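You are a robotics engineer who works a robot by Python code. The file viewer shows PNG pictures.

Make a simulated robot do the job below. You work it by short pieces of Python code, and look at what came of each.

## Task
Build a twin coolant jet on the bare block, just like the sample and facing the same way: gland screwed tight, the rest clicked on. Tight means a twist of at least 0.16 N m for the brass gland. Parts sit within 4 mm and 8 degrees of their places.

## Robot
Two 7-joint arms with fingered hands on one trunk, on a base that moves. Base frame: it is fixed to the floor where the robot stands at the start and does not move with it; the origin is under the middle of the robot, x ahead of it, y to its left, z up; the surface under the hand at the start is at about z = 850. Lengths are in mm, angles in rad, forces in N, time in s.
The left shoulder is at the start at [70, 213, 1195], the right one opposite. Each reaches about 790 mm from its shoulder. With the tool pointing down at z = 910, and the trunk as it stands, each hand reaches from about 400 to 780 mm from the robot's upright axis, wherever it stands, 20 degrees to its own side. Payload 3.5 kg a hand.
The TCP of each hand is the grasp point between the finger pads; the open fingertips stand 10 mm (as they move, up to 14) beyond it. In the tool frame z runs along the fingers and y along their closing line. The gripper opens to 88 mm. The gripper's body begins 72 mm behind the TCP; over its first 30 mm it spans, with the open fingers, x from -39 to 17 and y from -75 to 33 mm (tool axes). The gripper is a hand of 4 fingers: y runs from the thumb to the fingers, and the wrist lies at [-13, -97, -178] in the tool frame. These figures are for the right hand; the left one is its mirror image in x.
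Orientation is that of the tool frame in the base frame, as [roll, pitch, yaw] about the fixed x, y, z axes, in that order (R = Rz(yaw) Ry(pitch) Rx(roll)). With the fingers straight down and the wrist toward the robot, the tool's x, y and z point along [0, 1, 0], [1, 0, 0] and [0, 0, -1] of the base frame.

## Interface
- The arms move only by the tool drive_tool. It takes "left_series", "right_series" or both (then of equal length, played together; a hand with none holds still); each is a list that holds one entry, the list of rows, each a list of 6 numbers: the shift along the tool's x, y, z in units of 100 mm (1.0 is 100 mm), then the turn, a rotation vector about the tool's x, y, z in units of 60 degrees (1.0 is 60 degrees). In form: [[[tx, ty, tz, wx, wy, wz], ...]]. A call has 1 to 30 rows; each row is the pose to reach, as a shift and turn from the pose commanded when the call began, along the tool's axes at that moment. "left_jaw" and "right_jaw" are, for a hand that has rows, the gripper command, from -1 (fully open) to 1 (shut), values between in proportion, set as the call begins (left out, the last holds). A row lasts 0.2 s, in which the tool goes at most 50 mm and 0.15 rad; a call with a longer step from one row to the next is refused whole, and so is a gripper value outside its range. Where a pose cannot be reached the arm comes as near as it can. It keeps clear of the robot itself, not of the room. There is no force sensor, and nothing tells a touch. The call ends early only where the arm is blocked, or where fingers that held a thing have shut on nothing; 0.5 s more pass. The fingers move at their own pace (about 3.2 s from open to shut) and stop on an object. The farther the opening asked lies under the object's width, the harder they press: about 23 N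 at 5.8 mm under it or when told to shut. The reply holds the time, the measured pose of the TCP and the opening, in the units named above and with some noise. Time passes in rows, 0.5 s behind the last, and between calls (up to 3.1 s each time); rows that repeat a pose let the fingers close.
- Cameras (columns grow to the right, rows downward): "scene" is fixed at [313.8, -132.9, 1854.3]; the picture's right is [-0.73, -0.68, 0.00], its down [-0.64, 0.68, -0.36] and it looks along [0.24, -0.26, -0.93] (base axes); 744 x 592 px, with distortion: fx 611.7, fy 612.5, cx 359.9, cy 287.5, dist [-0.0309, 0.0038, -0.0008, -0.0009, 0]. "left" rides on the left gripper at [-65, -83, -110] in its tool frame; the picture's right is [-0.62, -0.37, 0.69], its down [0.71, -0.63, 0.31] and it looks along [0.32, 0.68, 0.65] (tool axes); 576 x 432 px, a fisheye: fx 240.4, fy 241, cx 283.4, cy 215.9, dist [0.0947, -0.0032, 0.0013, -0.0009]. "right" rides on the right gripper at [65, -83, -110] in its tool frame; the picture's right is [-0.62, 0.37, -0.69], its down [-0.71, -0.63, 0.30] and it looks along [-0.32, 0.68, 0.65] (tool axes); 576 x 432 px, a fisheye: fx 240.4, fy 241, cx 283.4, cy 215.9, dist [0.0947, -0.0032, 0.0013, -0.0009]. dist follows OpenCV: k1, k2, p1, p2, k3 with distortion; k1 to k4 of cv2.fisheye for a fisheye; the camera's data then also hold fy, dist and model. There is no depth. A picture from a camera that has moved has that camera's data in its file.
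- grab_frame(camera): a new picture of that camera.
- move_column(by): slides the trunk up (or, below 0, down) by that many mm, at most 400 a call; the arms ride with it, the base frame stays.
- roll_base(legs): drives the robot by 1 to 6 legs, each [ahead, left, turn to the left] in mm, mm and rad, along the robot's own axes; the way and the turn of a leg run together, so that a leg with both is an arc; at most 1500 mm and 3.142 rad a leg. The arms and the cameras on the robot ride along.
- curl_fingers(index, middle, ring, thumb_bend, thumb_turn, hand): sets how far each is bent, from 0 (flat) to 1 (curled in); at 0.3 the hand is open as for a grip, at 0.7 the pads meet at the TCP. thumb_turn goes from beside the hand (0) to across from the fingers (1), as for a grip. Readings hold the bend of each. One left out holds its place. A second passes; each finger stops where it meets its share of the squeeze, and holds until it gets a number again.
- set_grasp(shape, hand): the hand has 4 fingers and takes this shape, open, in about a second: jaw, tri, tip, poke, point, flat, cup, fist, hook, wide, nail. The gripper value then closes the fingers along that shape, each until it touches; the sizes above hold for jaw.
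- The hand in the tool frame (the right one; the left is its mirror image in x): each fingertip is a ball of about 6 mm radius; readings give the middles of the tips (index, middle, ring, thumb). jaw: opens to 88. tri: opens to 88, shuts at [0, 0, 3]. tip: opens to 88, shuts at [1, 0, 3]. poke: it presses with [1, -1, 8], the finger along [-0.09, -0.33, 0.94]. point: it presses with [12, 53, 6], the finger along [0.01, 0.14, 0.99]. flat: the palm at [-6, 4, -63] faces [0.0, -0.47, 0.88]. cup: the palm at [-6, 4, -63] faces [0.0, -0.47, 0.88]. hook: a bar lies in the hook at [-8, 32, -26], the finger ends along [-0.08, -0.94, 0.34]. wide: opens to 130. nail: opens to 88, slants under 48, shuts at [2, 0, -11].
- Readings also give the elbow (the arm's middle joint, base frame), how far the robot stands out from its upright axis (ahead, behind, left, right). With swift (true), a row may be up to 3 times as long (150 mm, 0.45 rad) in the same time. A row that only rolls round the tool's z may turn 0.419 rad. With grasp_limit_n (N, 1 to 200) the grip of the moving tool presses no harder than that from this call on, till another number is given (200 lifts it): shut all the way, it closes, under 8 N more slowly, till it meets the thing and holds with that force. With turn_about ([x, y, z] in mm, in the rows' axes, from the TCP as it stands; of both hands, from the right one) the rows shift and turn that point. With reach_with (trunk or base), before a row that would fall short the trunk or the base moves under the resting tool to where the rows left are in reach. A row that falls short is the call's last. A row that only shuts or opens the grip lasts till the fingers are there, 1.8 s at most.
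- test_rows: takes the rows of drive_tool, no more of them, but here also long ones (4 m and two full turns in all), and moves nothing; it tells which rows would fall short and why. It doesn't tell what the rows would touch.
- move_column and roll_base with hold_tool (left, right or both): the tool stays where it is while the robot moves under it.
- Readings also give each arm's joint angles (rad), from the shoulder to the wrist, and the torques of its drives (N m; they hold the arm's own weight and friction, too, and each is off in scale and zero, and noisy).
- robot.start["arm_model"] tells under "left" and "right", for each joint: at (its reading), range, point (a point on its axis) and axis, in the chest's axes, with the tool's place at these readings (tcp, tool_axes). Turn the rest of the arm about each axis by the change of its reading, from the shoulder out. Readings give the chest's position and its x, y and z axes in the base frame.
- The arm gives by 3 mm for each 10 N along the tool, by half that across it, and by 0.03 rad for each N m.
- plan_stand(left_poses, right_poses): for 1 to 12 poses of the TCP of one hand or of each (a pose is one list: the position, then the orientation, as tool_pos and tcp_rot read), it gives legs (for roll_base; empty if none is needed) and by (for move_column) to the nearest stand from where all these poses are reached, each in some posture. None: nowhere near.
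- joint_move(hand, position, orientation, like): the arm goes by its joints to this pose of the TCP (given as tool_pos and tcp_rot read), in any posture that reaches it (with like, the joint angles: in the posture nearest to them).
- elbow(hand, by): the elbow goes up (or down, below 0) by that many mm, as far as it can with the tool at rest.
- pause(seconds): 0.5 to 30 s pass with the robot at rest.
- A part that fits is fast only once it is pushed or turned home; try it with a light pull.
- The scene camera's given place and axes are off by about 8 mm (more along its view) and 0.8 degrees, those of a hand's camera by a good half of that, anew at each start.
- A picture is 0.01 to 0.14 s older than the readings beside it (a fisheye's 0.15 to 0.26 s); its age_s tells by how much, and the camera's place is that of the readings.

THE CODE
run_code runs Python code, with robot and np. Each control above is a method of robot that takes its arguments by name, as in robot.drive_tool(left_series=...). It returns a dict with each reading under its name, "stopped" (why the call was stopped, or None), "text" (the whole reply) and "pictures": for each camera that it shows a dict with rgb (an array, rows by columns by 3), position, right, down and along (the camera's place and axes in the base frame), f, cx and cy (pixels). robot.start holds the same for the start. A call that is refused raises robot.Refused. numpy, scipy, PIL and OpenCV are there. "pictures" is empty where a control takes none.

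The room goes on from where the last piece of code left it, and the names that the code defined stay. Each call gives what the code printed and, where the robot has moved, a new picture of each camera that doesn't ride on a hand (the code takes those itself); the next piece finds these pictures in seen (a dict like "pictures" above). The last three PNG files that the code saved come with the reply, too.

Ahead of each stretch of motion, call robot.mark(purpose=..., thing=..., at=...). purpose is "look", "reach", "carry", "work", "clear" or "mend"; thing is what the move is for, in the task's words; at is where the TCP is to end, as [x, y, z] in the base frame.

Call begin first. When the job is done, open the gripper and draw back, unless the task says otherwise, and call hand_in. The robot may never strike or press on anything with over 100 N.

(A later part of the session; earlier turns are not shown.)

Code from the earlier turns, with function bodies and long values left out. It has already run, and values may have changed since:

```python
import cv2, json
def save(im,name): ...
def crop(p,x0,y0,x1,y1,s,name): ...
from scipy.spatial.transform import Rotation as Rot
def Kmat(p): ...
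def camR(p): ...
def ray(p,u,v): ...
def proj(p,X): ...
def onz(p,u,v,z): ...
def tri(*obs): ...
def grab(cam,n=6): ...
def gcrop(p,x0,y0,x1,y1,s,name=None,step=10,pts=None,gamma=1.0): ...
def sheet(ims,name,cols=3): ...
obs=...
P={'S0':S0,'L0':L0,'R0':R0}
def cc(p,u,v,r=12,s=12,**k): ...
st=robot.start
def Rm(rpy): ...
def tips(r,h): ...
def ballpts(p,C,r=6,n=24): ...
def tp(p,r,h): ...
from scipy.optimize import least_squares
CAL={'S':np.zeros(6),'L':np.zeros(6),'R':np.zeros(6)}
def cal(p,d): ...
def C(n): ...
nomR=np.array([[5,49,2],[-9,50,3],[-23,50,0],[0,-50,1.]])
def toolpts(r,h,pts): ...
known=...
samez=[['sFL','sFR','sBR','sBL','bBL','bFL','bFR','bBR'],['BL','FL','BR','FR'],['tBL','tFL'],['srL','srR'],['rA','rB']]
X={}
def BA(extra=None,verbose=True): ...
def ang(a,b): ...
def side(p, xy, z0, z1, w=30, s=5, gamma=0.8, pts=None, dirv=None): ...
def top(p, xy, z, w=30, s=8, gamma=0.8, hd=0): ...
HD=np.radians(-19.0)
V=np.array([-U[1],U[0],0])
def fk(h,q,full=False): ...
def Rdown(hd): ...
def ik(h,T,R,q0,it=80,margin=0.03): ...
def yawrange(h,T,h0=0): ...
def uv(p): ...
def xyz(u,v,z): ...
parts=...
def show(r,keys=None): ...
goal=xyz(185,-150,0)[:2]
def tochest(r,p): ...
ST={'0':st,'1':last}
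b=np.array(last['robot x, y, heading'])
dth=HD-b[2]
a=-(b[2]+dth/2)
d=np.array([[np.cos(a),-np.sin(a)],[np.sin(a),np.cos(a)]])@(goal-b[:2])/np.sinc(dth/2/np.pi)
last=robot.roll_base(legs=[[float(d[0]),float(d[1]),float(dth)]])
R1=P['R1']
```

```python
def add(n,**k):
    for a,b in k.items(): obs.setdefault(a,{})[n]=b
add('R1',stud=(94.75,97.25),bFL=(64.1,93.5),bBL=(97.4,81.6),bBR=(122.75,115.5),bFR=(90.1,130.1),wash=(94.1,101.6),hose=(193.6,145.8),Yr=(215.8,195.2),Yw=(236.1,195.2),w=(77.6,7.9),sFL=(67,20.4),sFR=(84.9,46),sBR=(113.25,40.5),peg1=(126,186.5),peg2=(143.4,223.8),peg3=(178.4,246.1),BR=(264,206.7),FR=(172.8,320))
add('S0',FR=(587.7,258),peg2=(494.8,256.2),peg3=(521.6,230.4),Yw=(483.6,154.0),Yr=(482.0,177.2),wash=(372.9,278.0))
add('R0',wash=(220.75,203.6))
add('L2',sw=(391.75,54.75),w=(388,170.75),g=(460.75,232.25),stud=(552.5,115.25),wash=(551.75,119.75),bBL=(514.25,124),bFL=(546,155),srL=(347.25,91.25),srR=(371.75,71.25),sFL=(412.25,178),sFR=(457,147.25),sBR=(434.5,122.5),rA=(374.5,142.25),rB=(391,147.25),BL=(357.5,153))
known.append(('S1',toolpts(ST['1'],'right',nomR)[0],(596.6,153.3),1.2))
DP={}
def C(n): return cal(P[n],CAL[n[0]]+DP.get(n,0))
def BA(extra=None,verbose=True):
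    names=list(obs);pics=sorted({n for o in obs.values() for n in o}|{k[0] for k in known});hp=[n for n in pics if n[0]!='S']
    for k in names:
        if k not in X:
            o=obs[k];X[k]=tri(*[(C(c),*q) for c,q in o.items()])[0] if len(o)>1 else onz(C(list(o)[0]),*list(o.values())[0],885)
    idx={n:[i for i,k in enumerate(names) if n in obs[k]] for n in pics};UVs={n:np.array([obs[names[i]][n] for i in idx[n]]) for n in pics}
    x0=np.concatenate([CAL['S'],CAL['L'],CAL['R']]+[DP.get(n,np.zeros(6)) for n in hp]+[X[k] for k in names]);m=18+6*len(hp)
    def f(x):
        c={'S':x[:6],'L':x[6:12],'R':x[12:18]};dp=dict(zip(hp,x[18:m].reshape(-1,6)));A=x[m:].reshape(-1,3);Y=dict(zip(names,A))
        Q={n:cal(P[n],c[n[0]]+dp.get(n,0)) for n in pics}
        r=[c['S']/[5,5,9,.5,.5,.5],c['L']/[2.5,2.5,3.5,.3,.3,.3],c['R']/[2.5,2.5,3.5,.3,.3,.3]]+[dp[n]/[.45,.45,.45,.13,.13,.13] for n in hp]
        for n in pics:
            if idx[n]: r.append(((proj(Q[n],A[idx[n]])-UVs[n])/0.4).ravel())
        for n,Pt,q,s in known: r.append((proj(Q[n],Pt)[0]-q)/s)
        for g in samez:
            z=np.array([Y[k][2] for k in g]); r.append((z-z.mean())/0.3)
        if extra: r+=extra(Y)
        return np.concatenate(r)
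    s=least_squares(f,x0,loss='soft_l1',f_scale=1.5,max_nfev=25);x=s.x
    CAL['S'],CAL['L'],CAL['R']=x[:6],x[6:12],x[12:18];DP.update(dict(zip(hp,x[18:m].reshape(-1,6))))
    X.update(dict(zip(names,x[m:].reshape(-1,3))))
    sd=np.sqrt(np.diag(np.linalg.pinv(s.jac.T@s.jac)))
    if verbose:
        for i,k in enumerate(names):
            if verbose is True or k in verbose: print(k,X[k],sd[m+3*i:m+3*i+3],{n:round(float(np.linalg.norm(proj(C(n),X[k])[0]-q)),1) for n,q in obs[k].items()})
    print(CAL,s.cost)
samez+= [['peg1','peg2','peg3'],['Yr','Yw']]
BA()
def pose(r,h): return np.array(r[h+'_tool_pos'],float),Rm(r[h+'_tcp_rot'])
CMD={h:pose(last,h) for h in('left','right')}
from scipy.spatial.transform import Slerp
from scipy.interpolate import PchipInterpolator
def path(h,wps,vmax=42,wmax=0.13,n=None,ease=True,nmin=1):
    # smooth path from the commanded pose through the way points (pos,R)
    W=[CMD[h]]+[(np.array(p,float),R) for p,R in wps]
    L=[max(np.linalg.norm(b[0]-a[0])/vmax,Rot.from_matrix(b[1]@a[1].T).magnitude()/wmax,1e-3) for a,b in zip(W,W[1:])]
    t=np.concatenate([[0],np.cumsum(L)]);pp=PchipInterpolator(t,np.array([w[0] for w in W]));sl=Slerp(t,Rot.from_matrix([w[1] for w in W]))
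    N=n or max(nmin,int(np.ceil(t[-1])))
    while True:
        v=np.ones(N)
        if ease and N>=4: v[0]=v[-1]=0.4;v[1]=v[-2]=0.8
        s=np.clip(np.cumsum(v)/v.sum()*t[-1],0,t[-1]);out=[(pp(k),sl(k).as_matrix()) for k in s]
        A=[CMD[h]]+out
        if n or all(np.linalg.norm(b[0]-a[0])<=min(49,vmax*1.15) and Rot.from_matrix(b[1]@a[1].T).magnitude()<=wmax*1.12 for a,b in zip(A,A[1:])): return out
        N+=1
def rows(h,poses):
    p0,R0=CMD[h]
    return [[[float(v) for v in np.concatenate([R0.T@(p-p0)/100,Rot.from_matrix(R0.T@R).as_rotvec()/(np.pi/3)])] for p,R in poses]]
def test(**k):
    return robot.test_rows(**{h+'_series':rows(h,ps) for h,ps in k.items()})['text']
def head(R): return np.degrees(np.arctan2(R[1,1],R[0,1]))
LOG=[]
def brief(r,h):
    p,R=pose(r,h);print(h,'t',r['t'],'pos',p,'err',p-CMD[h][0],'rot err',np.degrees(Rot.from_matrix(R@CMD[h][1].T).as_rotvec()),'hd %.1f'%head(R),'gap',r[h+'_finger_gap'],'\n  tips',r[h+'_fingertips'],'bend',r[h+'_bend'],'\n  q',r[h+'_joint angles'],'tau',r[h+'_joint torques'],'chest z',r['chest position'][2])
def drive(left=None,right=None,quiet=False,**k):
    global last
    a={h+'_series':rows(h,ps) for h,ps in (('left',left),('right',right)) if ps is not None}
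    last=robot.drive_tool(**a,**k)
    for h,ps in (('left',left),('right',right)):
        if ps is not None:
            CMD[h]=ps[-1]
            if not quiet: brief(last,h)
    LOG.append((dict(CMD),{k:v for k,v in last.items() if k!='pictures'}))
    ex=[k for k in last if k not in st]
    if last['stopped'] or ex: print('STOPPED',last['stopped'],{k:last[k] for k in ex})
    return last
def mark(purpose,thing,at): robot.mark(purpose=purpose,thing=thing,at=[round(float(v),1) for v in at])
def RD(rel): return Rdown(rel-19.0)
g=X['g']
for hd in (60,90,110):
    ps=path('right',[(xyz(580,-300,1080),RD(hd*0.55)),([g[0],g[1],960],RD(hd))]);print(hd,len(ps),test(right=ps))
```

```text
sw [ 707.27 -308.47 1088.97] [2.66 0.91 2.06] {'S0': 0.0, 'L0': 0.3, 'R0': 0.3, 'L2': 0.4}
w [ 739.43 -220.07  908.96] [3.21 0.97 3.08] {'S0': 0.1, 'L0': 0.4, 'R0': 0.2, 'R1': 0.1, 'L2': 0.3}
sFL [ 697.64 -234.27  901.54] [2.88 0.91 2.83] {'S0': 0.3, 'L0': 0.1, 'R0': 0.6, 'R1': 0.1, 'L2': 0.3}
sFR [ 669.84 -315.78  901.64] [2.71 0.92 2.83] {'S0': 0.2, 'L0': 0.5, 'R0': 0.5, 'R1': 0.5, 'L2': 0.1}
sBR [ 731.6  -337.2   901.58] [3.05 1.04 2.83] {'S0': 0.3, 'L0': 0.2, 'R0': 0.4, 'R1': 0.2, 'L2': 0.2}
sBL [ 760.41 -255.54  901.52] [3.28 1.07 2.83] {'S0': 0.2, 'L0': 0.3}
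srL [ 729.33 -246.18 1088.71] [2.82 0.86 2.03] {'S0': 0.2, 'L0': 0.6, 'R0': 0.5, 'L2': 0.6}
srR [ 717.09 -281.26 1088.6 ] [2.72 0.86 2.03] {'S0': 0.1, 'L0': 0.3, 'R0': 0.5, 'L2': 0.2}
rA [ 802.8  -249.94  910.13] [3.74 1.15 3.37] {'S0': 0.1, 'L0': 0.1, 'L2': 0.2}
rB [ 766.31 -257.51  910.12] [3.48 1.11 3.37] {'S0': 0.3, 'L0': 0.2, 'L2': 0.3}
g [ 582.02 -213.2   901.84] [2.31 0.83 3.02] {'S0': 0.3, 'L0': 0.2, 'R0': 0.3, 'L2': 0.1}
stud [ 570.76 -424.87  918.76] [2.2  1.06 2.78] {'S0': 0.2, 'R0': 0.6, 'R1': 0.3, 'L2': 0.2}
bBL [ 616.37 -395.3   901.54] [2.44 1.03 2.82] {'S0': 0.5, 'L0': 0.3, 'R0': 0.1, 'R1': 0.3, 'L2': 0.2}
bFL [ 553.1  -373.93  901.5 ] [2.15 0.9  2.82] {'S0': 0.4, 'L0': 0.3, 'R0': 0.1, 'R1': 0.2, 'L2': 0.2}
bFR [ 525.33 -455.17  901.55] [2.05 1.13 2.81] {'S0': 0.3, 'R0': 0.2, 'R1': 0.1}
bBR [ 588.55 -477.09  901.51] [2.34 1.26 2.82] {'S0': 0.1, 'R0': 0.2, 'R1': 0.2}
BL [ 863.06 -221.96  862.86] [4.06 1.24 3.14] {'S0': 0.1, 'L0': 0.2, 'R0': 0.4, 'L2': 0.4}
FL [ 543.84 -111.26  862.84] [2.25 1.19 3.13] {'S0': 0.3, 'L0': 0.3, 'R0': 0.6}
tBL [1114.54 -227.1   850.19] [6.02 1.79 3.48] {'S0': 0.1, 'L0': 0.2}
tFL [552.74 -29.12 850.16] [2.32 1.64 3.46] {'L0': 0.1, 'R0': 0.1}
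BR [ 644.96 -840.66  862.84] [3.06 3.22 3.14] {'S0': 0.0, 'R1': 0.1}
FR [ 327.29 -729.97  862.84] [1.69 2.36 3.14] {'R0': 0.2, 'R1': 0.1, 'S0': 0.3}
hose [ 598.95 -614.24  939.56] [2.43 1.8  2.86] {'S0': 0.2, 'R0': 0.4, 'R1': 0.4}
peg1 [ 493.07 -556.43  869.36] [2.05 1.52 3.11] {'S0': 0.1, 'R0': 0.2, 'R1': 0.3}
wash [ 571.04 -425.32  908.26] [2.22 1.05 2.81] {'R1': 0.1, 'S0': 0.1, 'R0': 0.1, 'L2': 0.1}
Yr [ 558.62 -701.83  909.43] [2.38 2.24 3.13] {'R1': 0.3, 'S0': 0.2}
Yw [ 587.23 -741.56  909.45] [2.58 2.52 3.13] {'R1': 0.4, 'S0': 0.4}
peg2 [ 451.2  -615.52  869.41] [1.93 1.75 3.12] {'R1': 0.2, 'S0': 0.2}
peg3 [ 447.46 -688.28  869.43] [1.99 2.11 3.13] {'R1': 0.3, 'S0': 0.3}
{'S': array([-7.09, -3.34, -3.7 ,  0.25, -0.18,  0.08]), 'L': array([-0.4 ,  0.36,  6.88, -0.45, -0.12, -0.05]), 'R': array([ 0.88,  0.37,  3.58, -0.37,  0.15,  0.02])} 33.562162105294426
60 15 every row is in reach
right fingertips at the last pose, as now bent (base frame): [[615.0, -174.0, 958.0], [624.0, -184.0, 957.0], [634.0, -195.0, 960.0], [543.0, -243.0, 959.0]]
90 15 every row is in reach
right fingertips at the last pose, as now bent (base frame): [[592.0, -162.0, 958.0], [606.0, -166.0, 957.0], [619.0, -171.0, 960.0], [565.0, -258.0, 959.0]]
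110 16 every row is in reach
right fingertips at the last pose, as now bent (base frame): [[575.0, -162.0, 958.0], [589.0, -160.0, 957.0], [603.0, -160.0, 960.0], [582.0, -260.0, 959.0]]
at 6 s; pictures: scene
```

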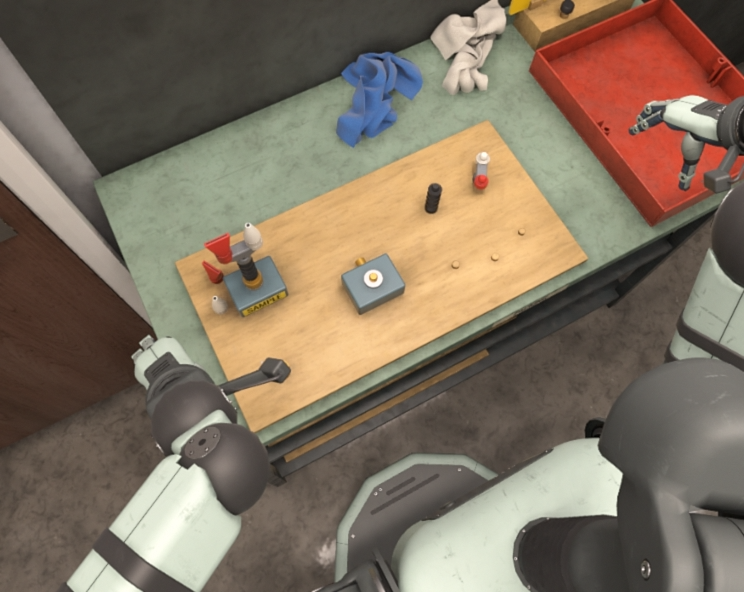

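```python
def jaw(gap): return float(np.clip(1-gap/44,-1,1))
mark('reach','brass gland',[g[0],g[1],880])
last=robot.set_grasp(shape='tri',hand='right');brief(last,'right')
ps=path('right',[(xyz(590,-260,1060),RD(55)),([g[0],g[1],935],RD(100))])
drive(right=ps,right_jaw=jaw(56))
P['R3']=grab('right');P['L3']=grab('left');P['S3']=grab('scene');ST['3']=last
gcrop(P['R3'],0,0,576,432,2,'r.png',step=50);gcrop(P['L3'],376,100,576,330,5,'l.png',step=20,pts=tp(C('L3'),last,'right'))
```

```text
right t 7.1 pos [ 339.5 -727.  1176.4] err [-1.8  3.8  1.6] rot err [-0.26 -0.22 -0.  ] hd -18.8 gap 86.5 
  tips [[7.7, 48.8, 1.9], [-7.5, 50.3, 2.9], [-21.6, -5.7, -42.3], [-0.3, -50.6, 1.0]] bend [0.31, 0.3, 0.92, 0.3, 0.97] 
  q [2.784, -0.061, -1.302, 2.042, -1.103, -0.401, -0.428] tau [6.51, -4.53, -2.01, -4.0, -0.31, 0.46, 0.08] chest z 1194.6
right t 10.6 pos [ 579.  -209.1  932.8] err [-3.02  4.1  -2.2 ] rot err [-0.33 -0.06  0.31] hd 81.3 gap 56.2 
  tips [[7.4, 34.4, 3.7], [-7.8, 34.6, 2.7], [-20.7, -5.2, -46.3], [-0.8, -35.0, 2.8]] bend [0.45, 0.45, 0.95, 0.45, 0.99] 
  q [2.093, -0.258, 0.513, 1.478, -0.319, -0.414, -1.138] tau [14.01, 3.44, 1.81, -2.61, -0.84, 0.23, -0.02] chest z 1195.1
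STOPPED None {"right joints allow a turn about the tool's z of": [0.873, -0.873]}
at 11 s; pictures: scene, r.png, l.png
```

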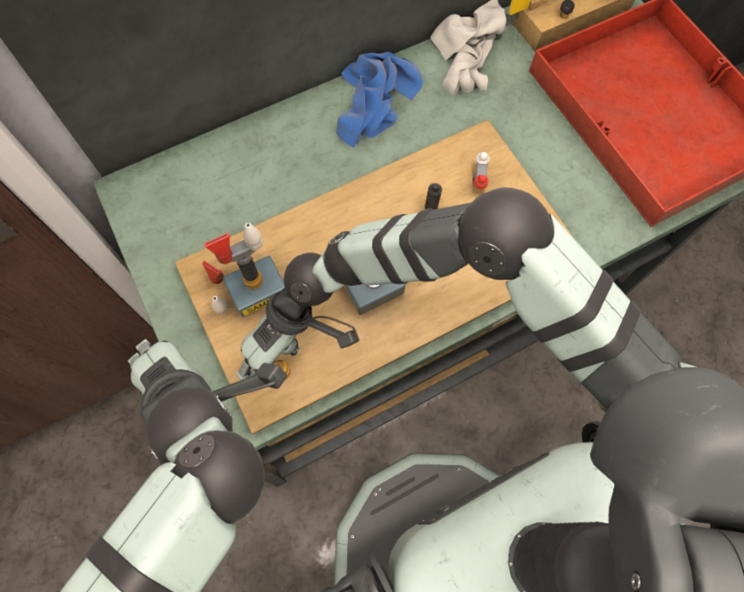

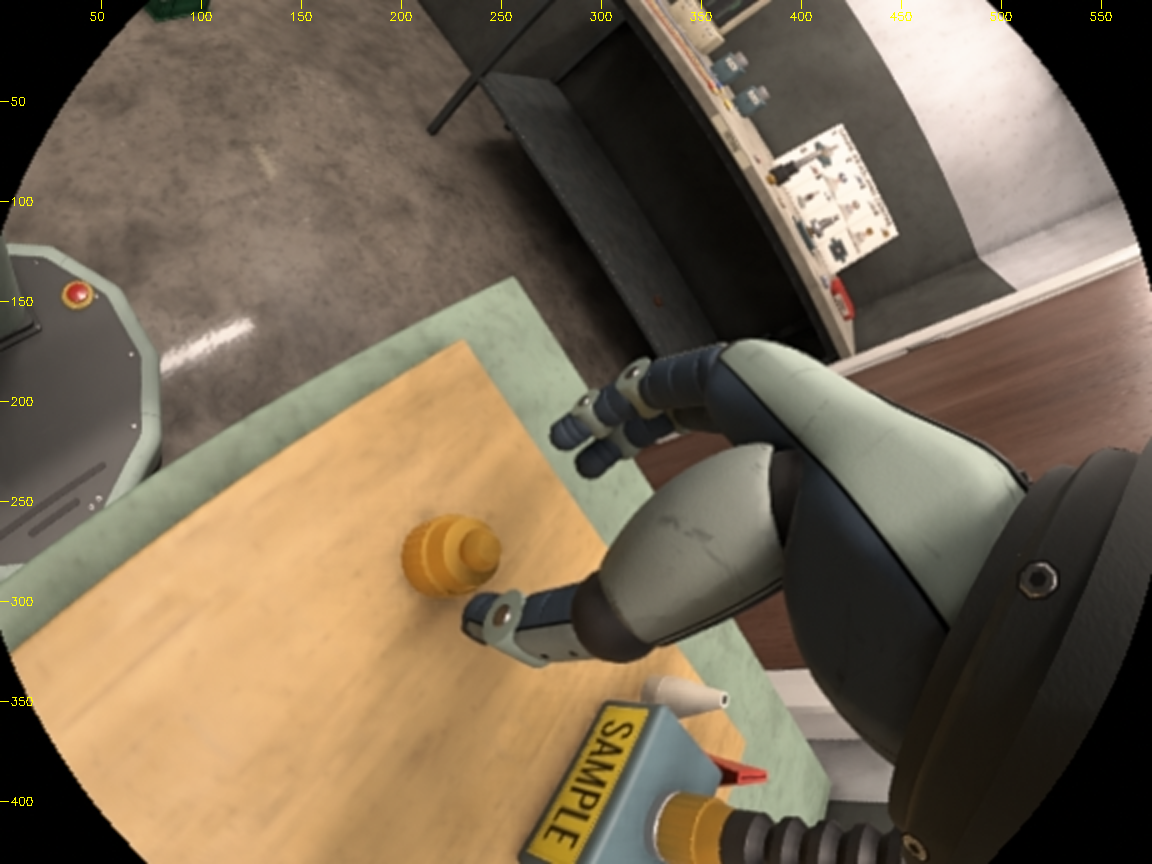

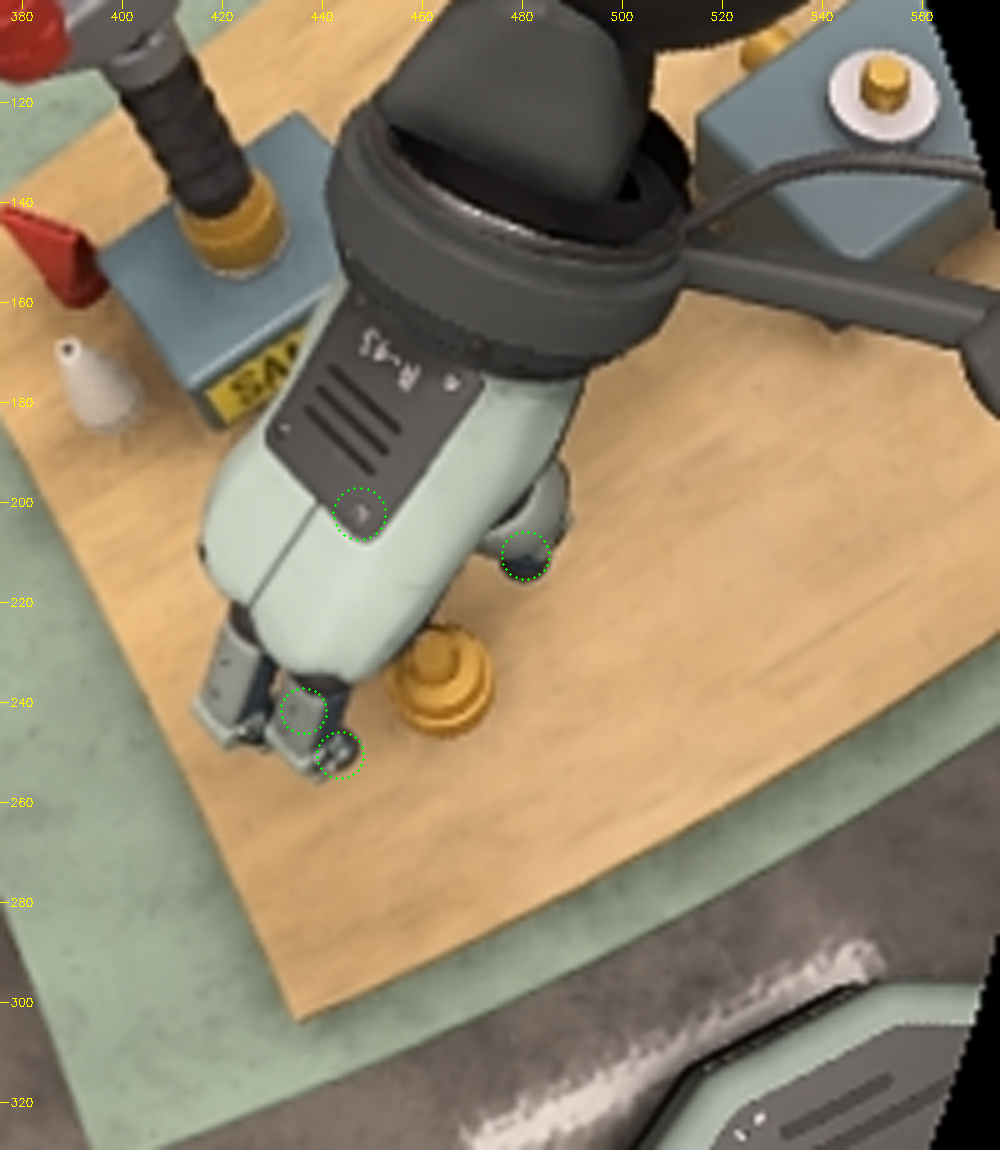

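```python
R3=P['R3'];L3=P['L3']
def pc(n,k,r=12,s=12,**kw):
    q=proj(C(n),X[k] if isinstance(k,str) else k)[0];u,v=int(round(q[0])),int(round(q[1]));H,W=P[n]['rgb'].shape[:2]
    u=int(np.clip(u,r,W-r));v=int(np.clip(v,r,H-r))
    c=gcrop(P[n],u-r,v-r,u+r,v+r,s,step=5,pts=[q],**kw);cv2.putText(c,f"{n} {k if isinstance(k,str) else ''} {q[0]:.1f},{q[1]:.1f}",(40,2*r*s-6),0,0.45,(0,255,255),1);return c
sheet([pc('R3',k) for k in ['g','w','sFL','sFR','FL','tFL','rA','rB']]+[pc('L3',k) for k in ['w','sw','srL','srR','FL','stud','bBL','BL']],'a.png',4)
gcrop(R3,190,195,320,335,8,'r.png',pts=tp(C('R3'),last,'right'))
print(last['text'])
```

```text
t: 10.6
left_tool_pos: [574.5, -104.6, 1160.3]
left_tcp_rot: [3.14, 0.004, 1.507]
left_finger_gap: 87.5
left_shape: jaw
left_bend: [0.3, 0.3, 0.3, 0.3, 0.97]
left_fingertips: [[-5.5, 49.1, 1.6], [8.4, 49.5, 2.8], [23.7, 50.0, -0.1], [0.5, -48.8, 1.1]]
left_joint angles: [2.971, 0.764, 0.859, 2.396, 1.258, -0.248, 0.103]
left_joint torques: [5.84, -5.05, 3.68, -4.42, 0.09, 0.45, 0.09]
left_elbow: [377.5, 136.1, 1412.9]
right_tool_pos: [579.0, -209.1, 932.8]
right_tcp_rot: [-3.136, 0.002, 2.99]
right_finger_gap: 56.2
right_shape: tri
right_bend: [0.45, 0.45, 0.95, 0.45, 0.99]
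right_fingertips: [[7.4, 34.4, 3.7], [-7.8, 34.6, 2.7], [-20.7, -5.2, -46.3], [-0.8, -35.0, 2.8]]
right_joint angles: [2.093, -0.258, 0.513, 1.478, -0.319, -0.414, -1.138]
right_joint torques: [14.01, 3.44, 1.81, -2.61, -0.84, 0.23, -0.02]
right_elbow: [398.6, -424.4, 1312.6]
right joints allow a turn about the tool's z of: [0.873, -0.873]
trunk travel left (down, up): [-758.0, 82.0]
robot x, y, heading: [125.5, -203.7, -0.331]
stands out: [512.0, 265.0, 478.0, 276.0]
chest position: [130.3, -200.1, 1195.1]
chest axes: [[0.9465, -0.3226, -0.0027], [0.3226, 0.9465, -0.0016], [0.003, 0.0006, 1.0]]
at 11 s; pictures: a.png, r.png
```

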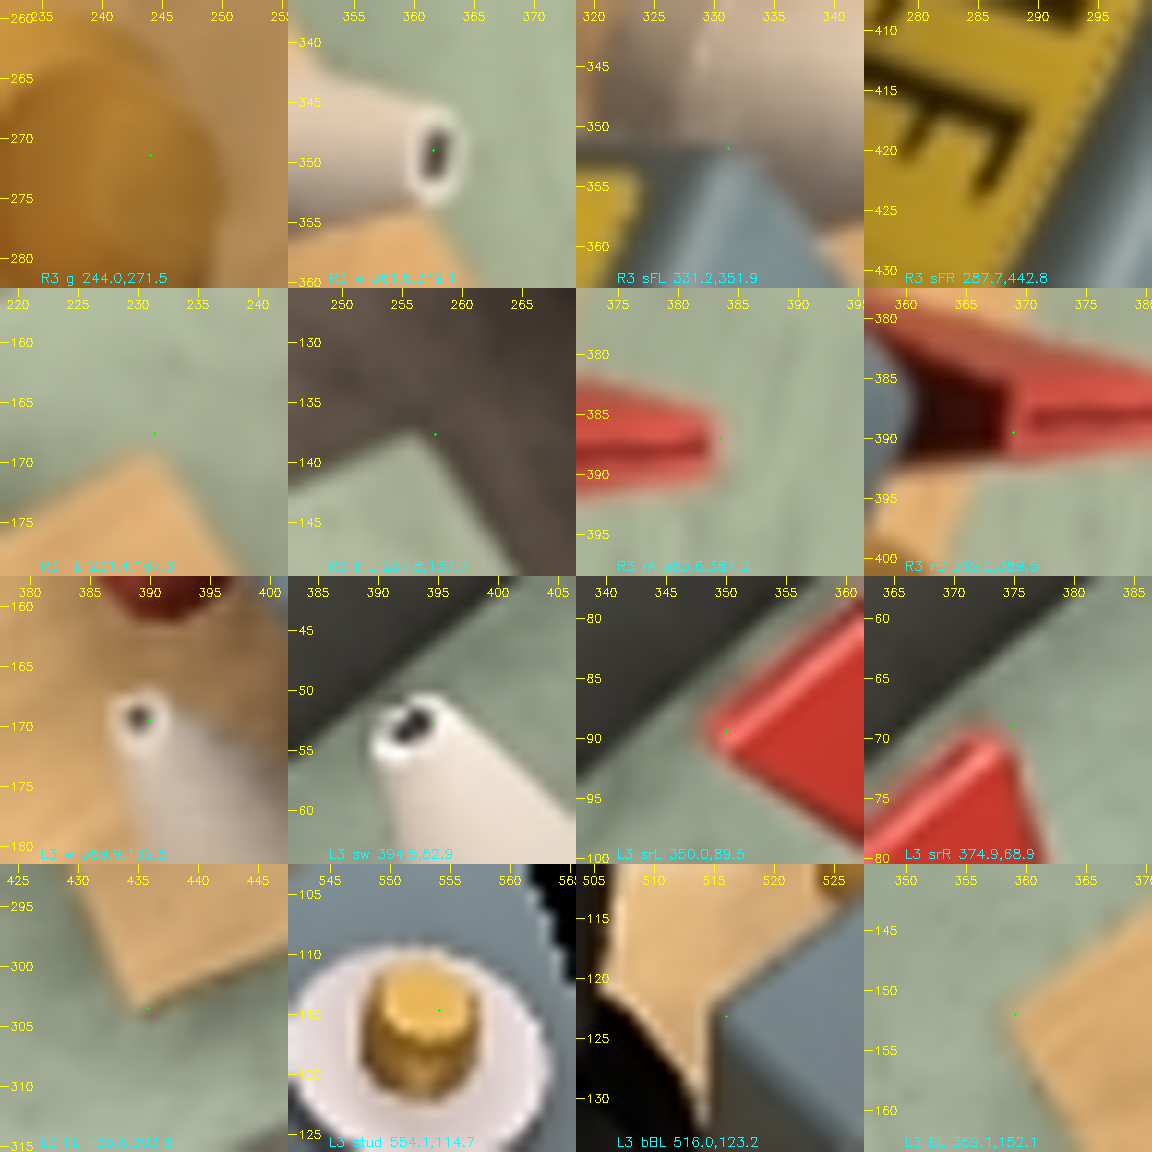

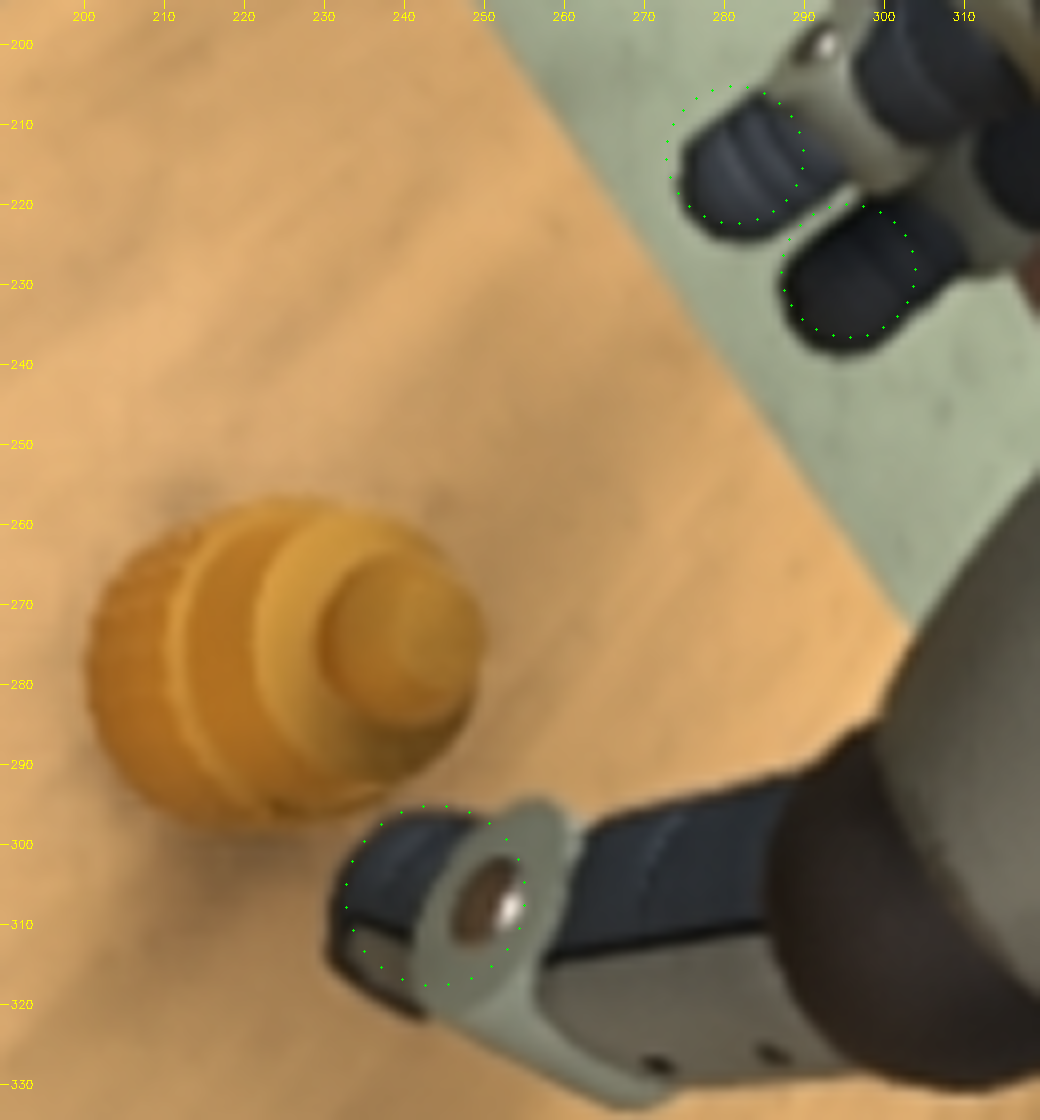

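```python
for o in obs.values(): o.pop('L2',None)
add('R3',g=(244.5,274.3),w=(361.7,349.4),sFL=(331.6,351.5),FL=(231.0,168.8),tFL=(256.4,137.0),rA=(383.3,387.7),rB=(368.7,388.2))
add('L3',w=(389.0,169.2),sw=(392.8,53.1),srL=(348.2,89.7),srR=(372.8,69.3),FL=(435.1,303.5),stud=(553.0,114.0),bBL=(514.7,122.5),BL=(358.3,151.8),g=(461.9,230.5),wash=(552.1,118.7))
t3=tips(last,'right')
known+=[('R3',t3[0],(282.8,216.3),1.2),('R3',t3[1],(295.3,230.3),1.2),('L3',t3[0],(442.3,249.2),1),('L3',t3[3],(480.3,210.3),1)]
BA(verbose=['g','stud','wash','FL','tFL','sFL','w','rA','rB','hose','Yr','Yw','sw'])
def circ(c,r,R=np.eye(3),n=48):
    t=np.linspace(0,2*np.pi,n,endpoint=False);return np.array(c)+r*(np.outer(np.cos(t),R[:,0])+np.outer(np.sin(t),R[:,1]))
def prof(base,pr,R=np.eye(3),n=48): return np.vstack([circ(np.array(base)+R[:,2]*z,r,R,n) for z,r in pr])
g=X['g'];zb=X['FL'][2]
GL=[(0,15.5),(17,15.5),(17,13.5),(29,13.5),(29,7.3),(g[2]-zb,5.2)]
sheet([gcrop(R3,190,245,260,310,9,pts=proj(C('R3'),prof([g[0],g[1],zb],GL))),gcrop(L3,448,220,480,252,18,pts=proj(C('L3'),prof([g[0],g[1],zb],GL)))],'a.png',2)
```

```text
sw [ 707.4  -307.52 1089.27] [1.21 0.76 1.16] {'S0': 0.1, 'L0': 0.2, 'R0': 0.2, 'L3': 0.1}
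w [ 739.7  -219.61  908.97] [1.29 0.77 1.34] {'S0': 0.2, 'L0': 0.3, 'R0': 0.3, 'R1': 0.1, 'R3': 0.1, 'L3': 0.1}
sFL [ 697.66 -233.4   901.61] [1.17 0.72 1.26] {'S0': 0.5, 'L0': 0.2, 'R0': 0.5, 'R1': 0.2, 'R3': 0.3}
rA [ 803.77 -249.71  909.38] [1.61 0.93 1.43] {'S0': 0.4, 'L0': 0.3, 'R3': 0.4}
rB [ 766.99 -256.13  909.4 ] [1.5  0.88 1.42] {'S0': 0.3, 'L0': 0.6, 'R3': 0.5}
g [ 582.76 -213.33  901.07] [0.79 0.59 1.26] {'S0': 0.7, 'L0': 0.1, 'R0': 0.3, 'R3': 0.4, 'L3': 0.4}
stud [ 571.21 -424.48  919.09] [0.99 0.68 1.45] {'S0': 0.1, 'R0': 0.6, 'R1': 0.3, 'L3': 0.2}
FL [ 543.67 -111.04  862.67] [0.74 0.8  1.35] {'S0': 0.2, 'L0': 0.2, 'R0': 0.7, 'R3': 0.1, 'L3': 0.2}
tFL [551.06 -29.43 851.17] [0.97 1.34 1.76] {'L0': 0.6, 'R0': 0.6, 'R3': 0.7}
hose [ 599.85 -613.78  939.98] [1.51 1.05 1.92] {'S0': 0.2, 'R0': 0.4, 'R1': 0.4}
wash [ 571.62 -424.9   908.31] [1.   0.66 1.44] {'R1': 0.1, 'S0': 0.1, 'R0': 0.1, 'L3': 0.2}
Yr [ 559.8  -701.53  909.75] [1.59 1.33 2.19] {'R1': 0.3, 'S0': 0.2}
Yw [ 588.53 -741.28  909.78] [1.76 1.51 2.2 ] {'R1': 0.4, 'S0': 0.4}
{'S': array([-6.86, -2.13, -4.  ,  0.32, -0.23, -0.03]), 'L': array([ 0.77, -0.31,  5.95, -0.59, -0.21, -0.02]), 'R': array([ 0.4 , -0.33,  3.39, -0.32,  0.26, -0.01])} 39.16025861073478
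at 11 s; pictures: a.png
```

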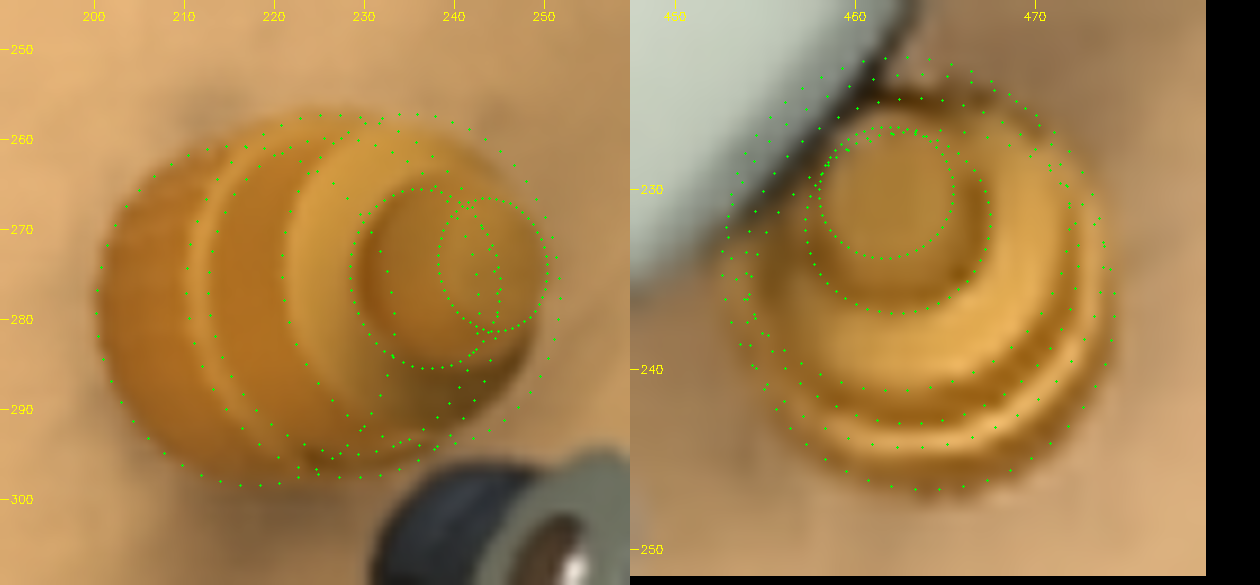

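```python
def sync(h,gain=1.0):
    p,R=pose(last,h);p0,R0=CMD[h]
    CMD[h]=(p0+gain*(p-p0),Rot.from_rotvec(gain*Rot.from_matrix(R@R0.T).as_rotvec()).as_matrix()@R0)
def drive(left=None,right=None,quiet=False,**k):
    global last
    a={h+'_series':rows(h,ps) for h,ps in (('left',left),('right',right)) if ps is not None}
    last=robot.drive_tool(**a,**k)
    for h,ps in (('left',left),('right',right)):
        if ps is not None:
            CMD[h]=ps[-1]
            if not quiet: brief(last,h)
    LOG.append((dict(CMD),{k:v for k,v in last.items() if k!='pictures'}))
    ex=[k for k in last if k not in st]
    if last['stopped']: print('STOPPED',last['stopped'])
    if ex and not quiet: print('  ',{k:last[k] for k in ex})
    return last
sync('right');sync('left')
NP=[4]
def snap(*cams):
    n=str(NP[0]);NP[0]+=1;ST[n]={k:v for k,v in last.items() if k!='pictures'}
    for c in cams: P[c[0].upper()+n]=grab(c)
    print('snap',n);return n
G0=np.array([582.4,-213.1,878.0])
mark('reach','brass gland',G0)
drive(right=path('right',[(G0+[0,0,30],RD(100)),(G0,RD(100))],vmax=16),right_jaw=jaw(44))
n4=snap('right','left')
drive(right=[CMD['right']],right_jaw=1.0)
n5=snap('right','left')
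sheet([gcrop(P['R'+n],215,200,325,325,6,pts=np.vstack([proj(C('R'+n),prof([G0[0],G0[1],zb],GL)),tp(C('R'+n),ST[n],'right')])) for n in (n4,n5)],'r.png',2)
```

```text
right t 12.5 pos [ 584.  -213.6  879.6] err [ 1.6 -0.5  1.6] rot err [-0.09  0.01 -0.37] hd 80.6 gap 42.5 
  tips [[7.5, 26.6, 4.1], [-8.2, 27.1, 3.0], [-20.7, -5.2, -46.3], [-0.4, -27.9, 3.1]] bend [0.5, 0.5, 0.95, 0.51, 1.0] 
  q [1.929, -0.253, 0.497, 1.403, -0.267, -0.372, -1.236] tau [15.02, 2.9, 2.3, -2.41, -0.86, 0.21, -0.02] chest z 1194.7
   {"right joints allow a turn about the tool's z of": [1.222, -0.873]}
snap 4
right t 14.2 pos [ 584.9 -216.   879.3] err [ 2.5 -2.9  1.3] rot err [-0.09  0.01 -0.37] hd 80.6 gap 23.3 
  tips [[8.2, 17.3, 3.3], [-6.3, 16.7, 3.2], [-20.9, -6.2, -50.8], [-0.1, -18.4, 1.8]] bend [0.6, 0.61, 0.99, 0.58, 1.0] 
  q [1.93, -0.251, 0.497, 1.405, -0.267, -0.372, -1.236] tau [14.76, 2.33, 2.43, -2.5, -0.88, 0.04, 0.03] chest z 1194.7
   {"right joints allow a turn about the tool's z of": [1.222, -0.873]}
snap 5
at 14 s; pictures: scene, r.png
```

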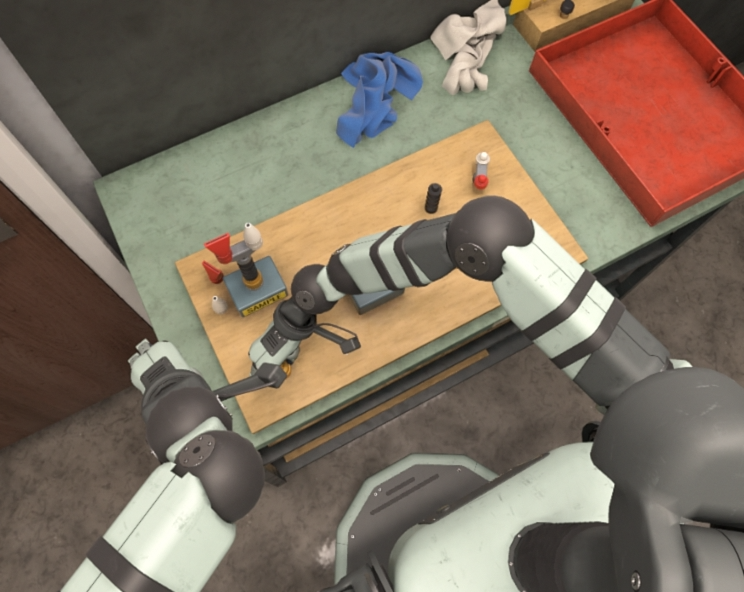

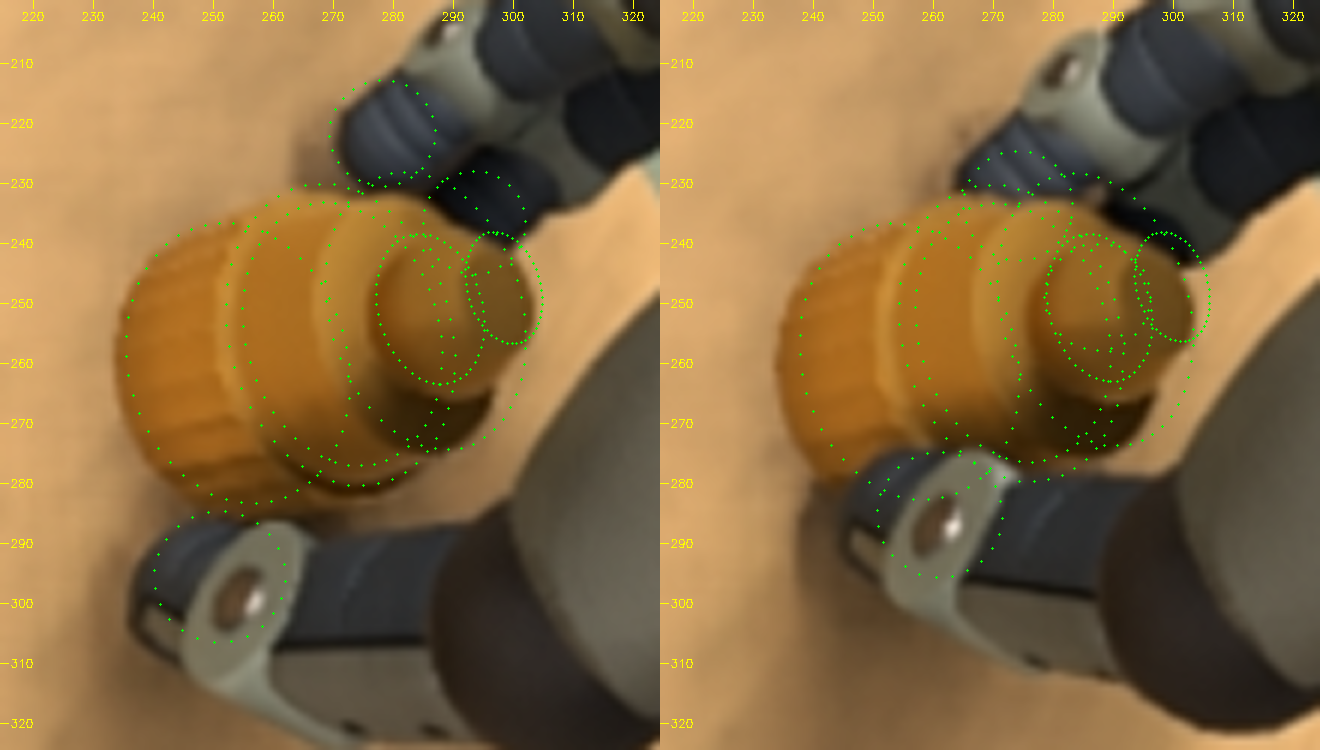

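```python
def gray(p): return cv2.cvtColor(p['rgb'],cv2.COLOR_RGB2GRAY)
def flow(a,b,pts,w=21):
    q=np.array(pts,np.float32).reshape(-1,1,2)
    o,s,e=cv2.calcOpticalFlowPyrLK(gray(P[a]),gray(P[b]),q,None,winSize=(w,w),maxLevel=2,criteria=(3,60,0.001));return (o-q)[:,0]
q=proj(C('R4'),[X['FL'],X['tFL'],X['sFL'],X['w']]);print(q,flow('R4','R5',np.vstack([q,[[236,258],[278,252]]])))
print(proj(C('R5'),[X['FL'],X['tFL'],X['sFL'],X['w']])-q)
q=proj(C('L4'),[X['FL'],X['sw'],X['w']]);print(flow('L4','L5',q),flow('L3','L4',q))
for n in '345':
    r=ST[n]
    for h in('left','right'):
        T,R=fk(h,r[h+'_joint angles']);A=np.array(r['chest axes']).T
        print(n,h,r[h+'_tool_pos'],r[h+'_tcp_rot'],'fk',T,A@T+r['chest position'],r['chest position'],r['robot x, y, heading'],'cam in tool',(P[h[0].upper()+n]['position']-pose(r,h)[0])@pose(r,h)[1])
gcrop(P['R5'],0,0,576,432,2,'r.png',step=50);gcrop(P['L5'],400,170,520,290,8,'l.png',step=20,pts=tp(C('L5'),last,'right'))
```

```text
[[262.89 134.43]
 [283.71 108.61]
 [384.89 344.25]
 [410.92 340.53]] [[ 0.72  0.2 ]
 [ 0.55  0.23]
 [ 0.46 -1.  ]
 [-0.46 -0.66]
 [ 0.09  1.17]
 [-0.33  0.03]]
[[ 1.12  1.16]
 [ 0.59  1.  ]
 [ 0.06 -1.58]
 [-0.21 -1.41]]
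[[ 0.02 -0.08]
 [-0.14 -0.17]
 [ 0.13 -0.17]] [[-0.15  0.14]
 [ 0.31  0.28]
 [-0.32  0.33]]
3 left [574.5, -104.6, 1160.3] [3.14, 0.004, 1.507] fk [385.56 235.73 -31.95] [ 571.18 -101.39 1161.74] [130.3, -200.1, 1195.1] [125.5, -203.7, -0.331] cam in tool [ -65.98  -81.41 -110.17]
3 right [579.0, -209.1, 932.8] [-3.136, 0.002, 2.99] fk [ 426.29  138.89 -258.92] [ 577.82 -206.31  934.81] [130.3, -200.1, 1195.1] [125.5, -203.7, -0.331] cam in tool [  63.49  -82.87 -108.97]
4 left [574.8, -104.8, 1160.1] [3.14, 0.004, 1.507] fk [385.67 236.22 -32.16] [ 571.51 -101.08 1161.13] [130.4, -200.3, 1194.7] [125.5, -203.7, -0.331] cam in tool [ -65.98  -81.41 -110.27]
4 right [584.0, -213.6, 879.6] [-3.14, 0.0, 2.978] fk [ 431.86  135.   -312.84] [ 581.73 -211.91  880.46] [130.4, -200.3, 1194.7] [125.5, -203.7, -0.331] cam in tool [  64.    -84.01 -107.77]
5 left [574.8, -104.8, 1160.1] [3.14, 0.004, 1.507] fk [385.74 235.74 -31.7 ] [ 571.55 -101.63 1161.55] [130.5, -200.3, 1194.7] [125.5, -203.7, -0.331] cam in tool [ -65.98  -81.41 -110.27]
5 right [584.9, -216.0, 879.3] [-3.14, 0.0, 2.978] fk [ 431.97  134.32 -312.58] [ 581.69 -212.65  880.68] [130.5, -200.3, 1194.7] [125.5, -203.7, -0.331] cam in tool [  66.91  -83.58 -109.17]
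at 14 s; pictures: r.png, l.png
```

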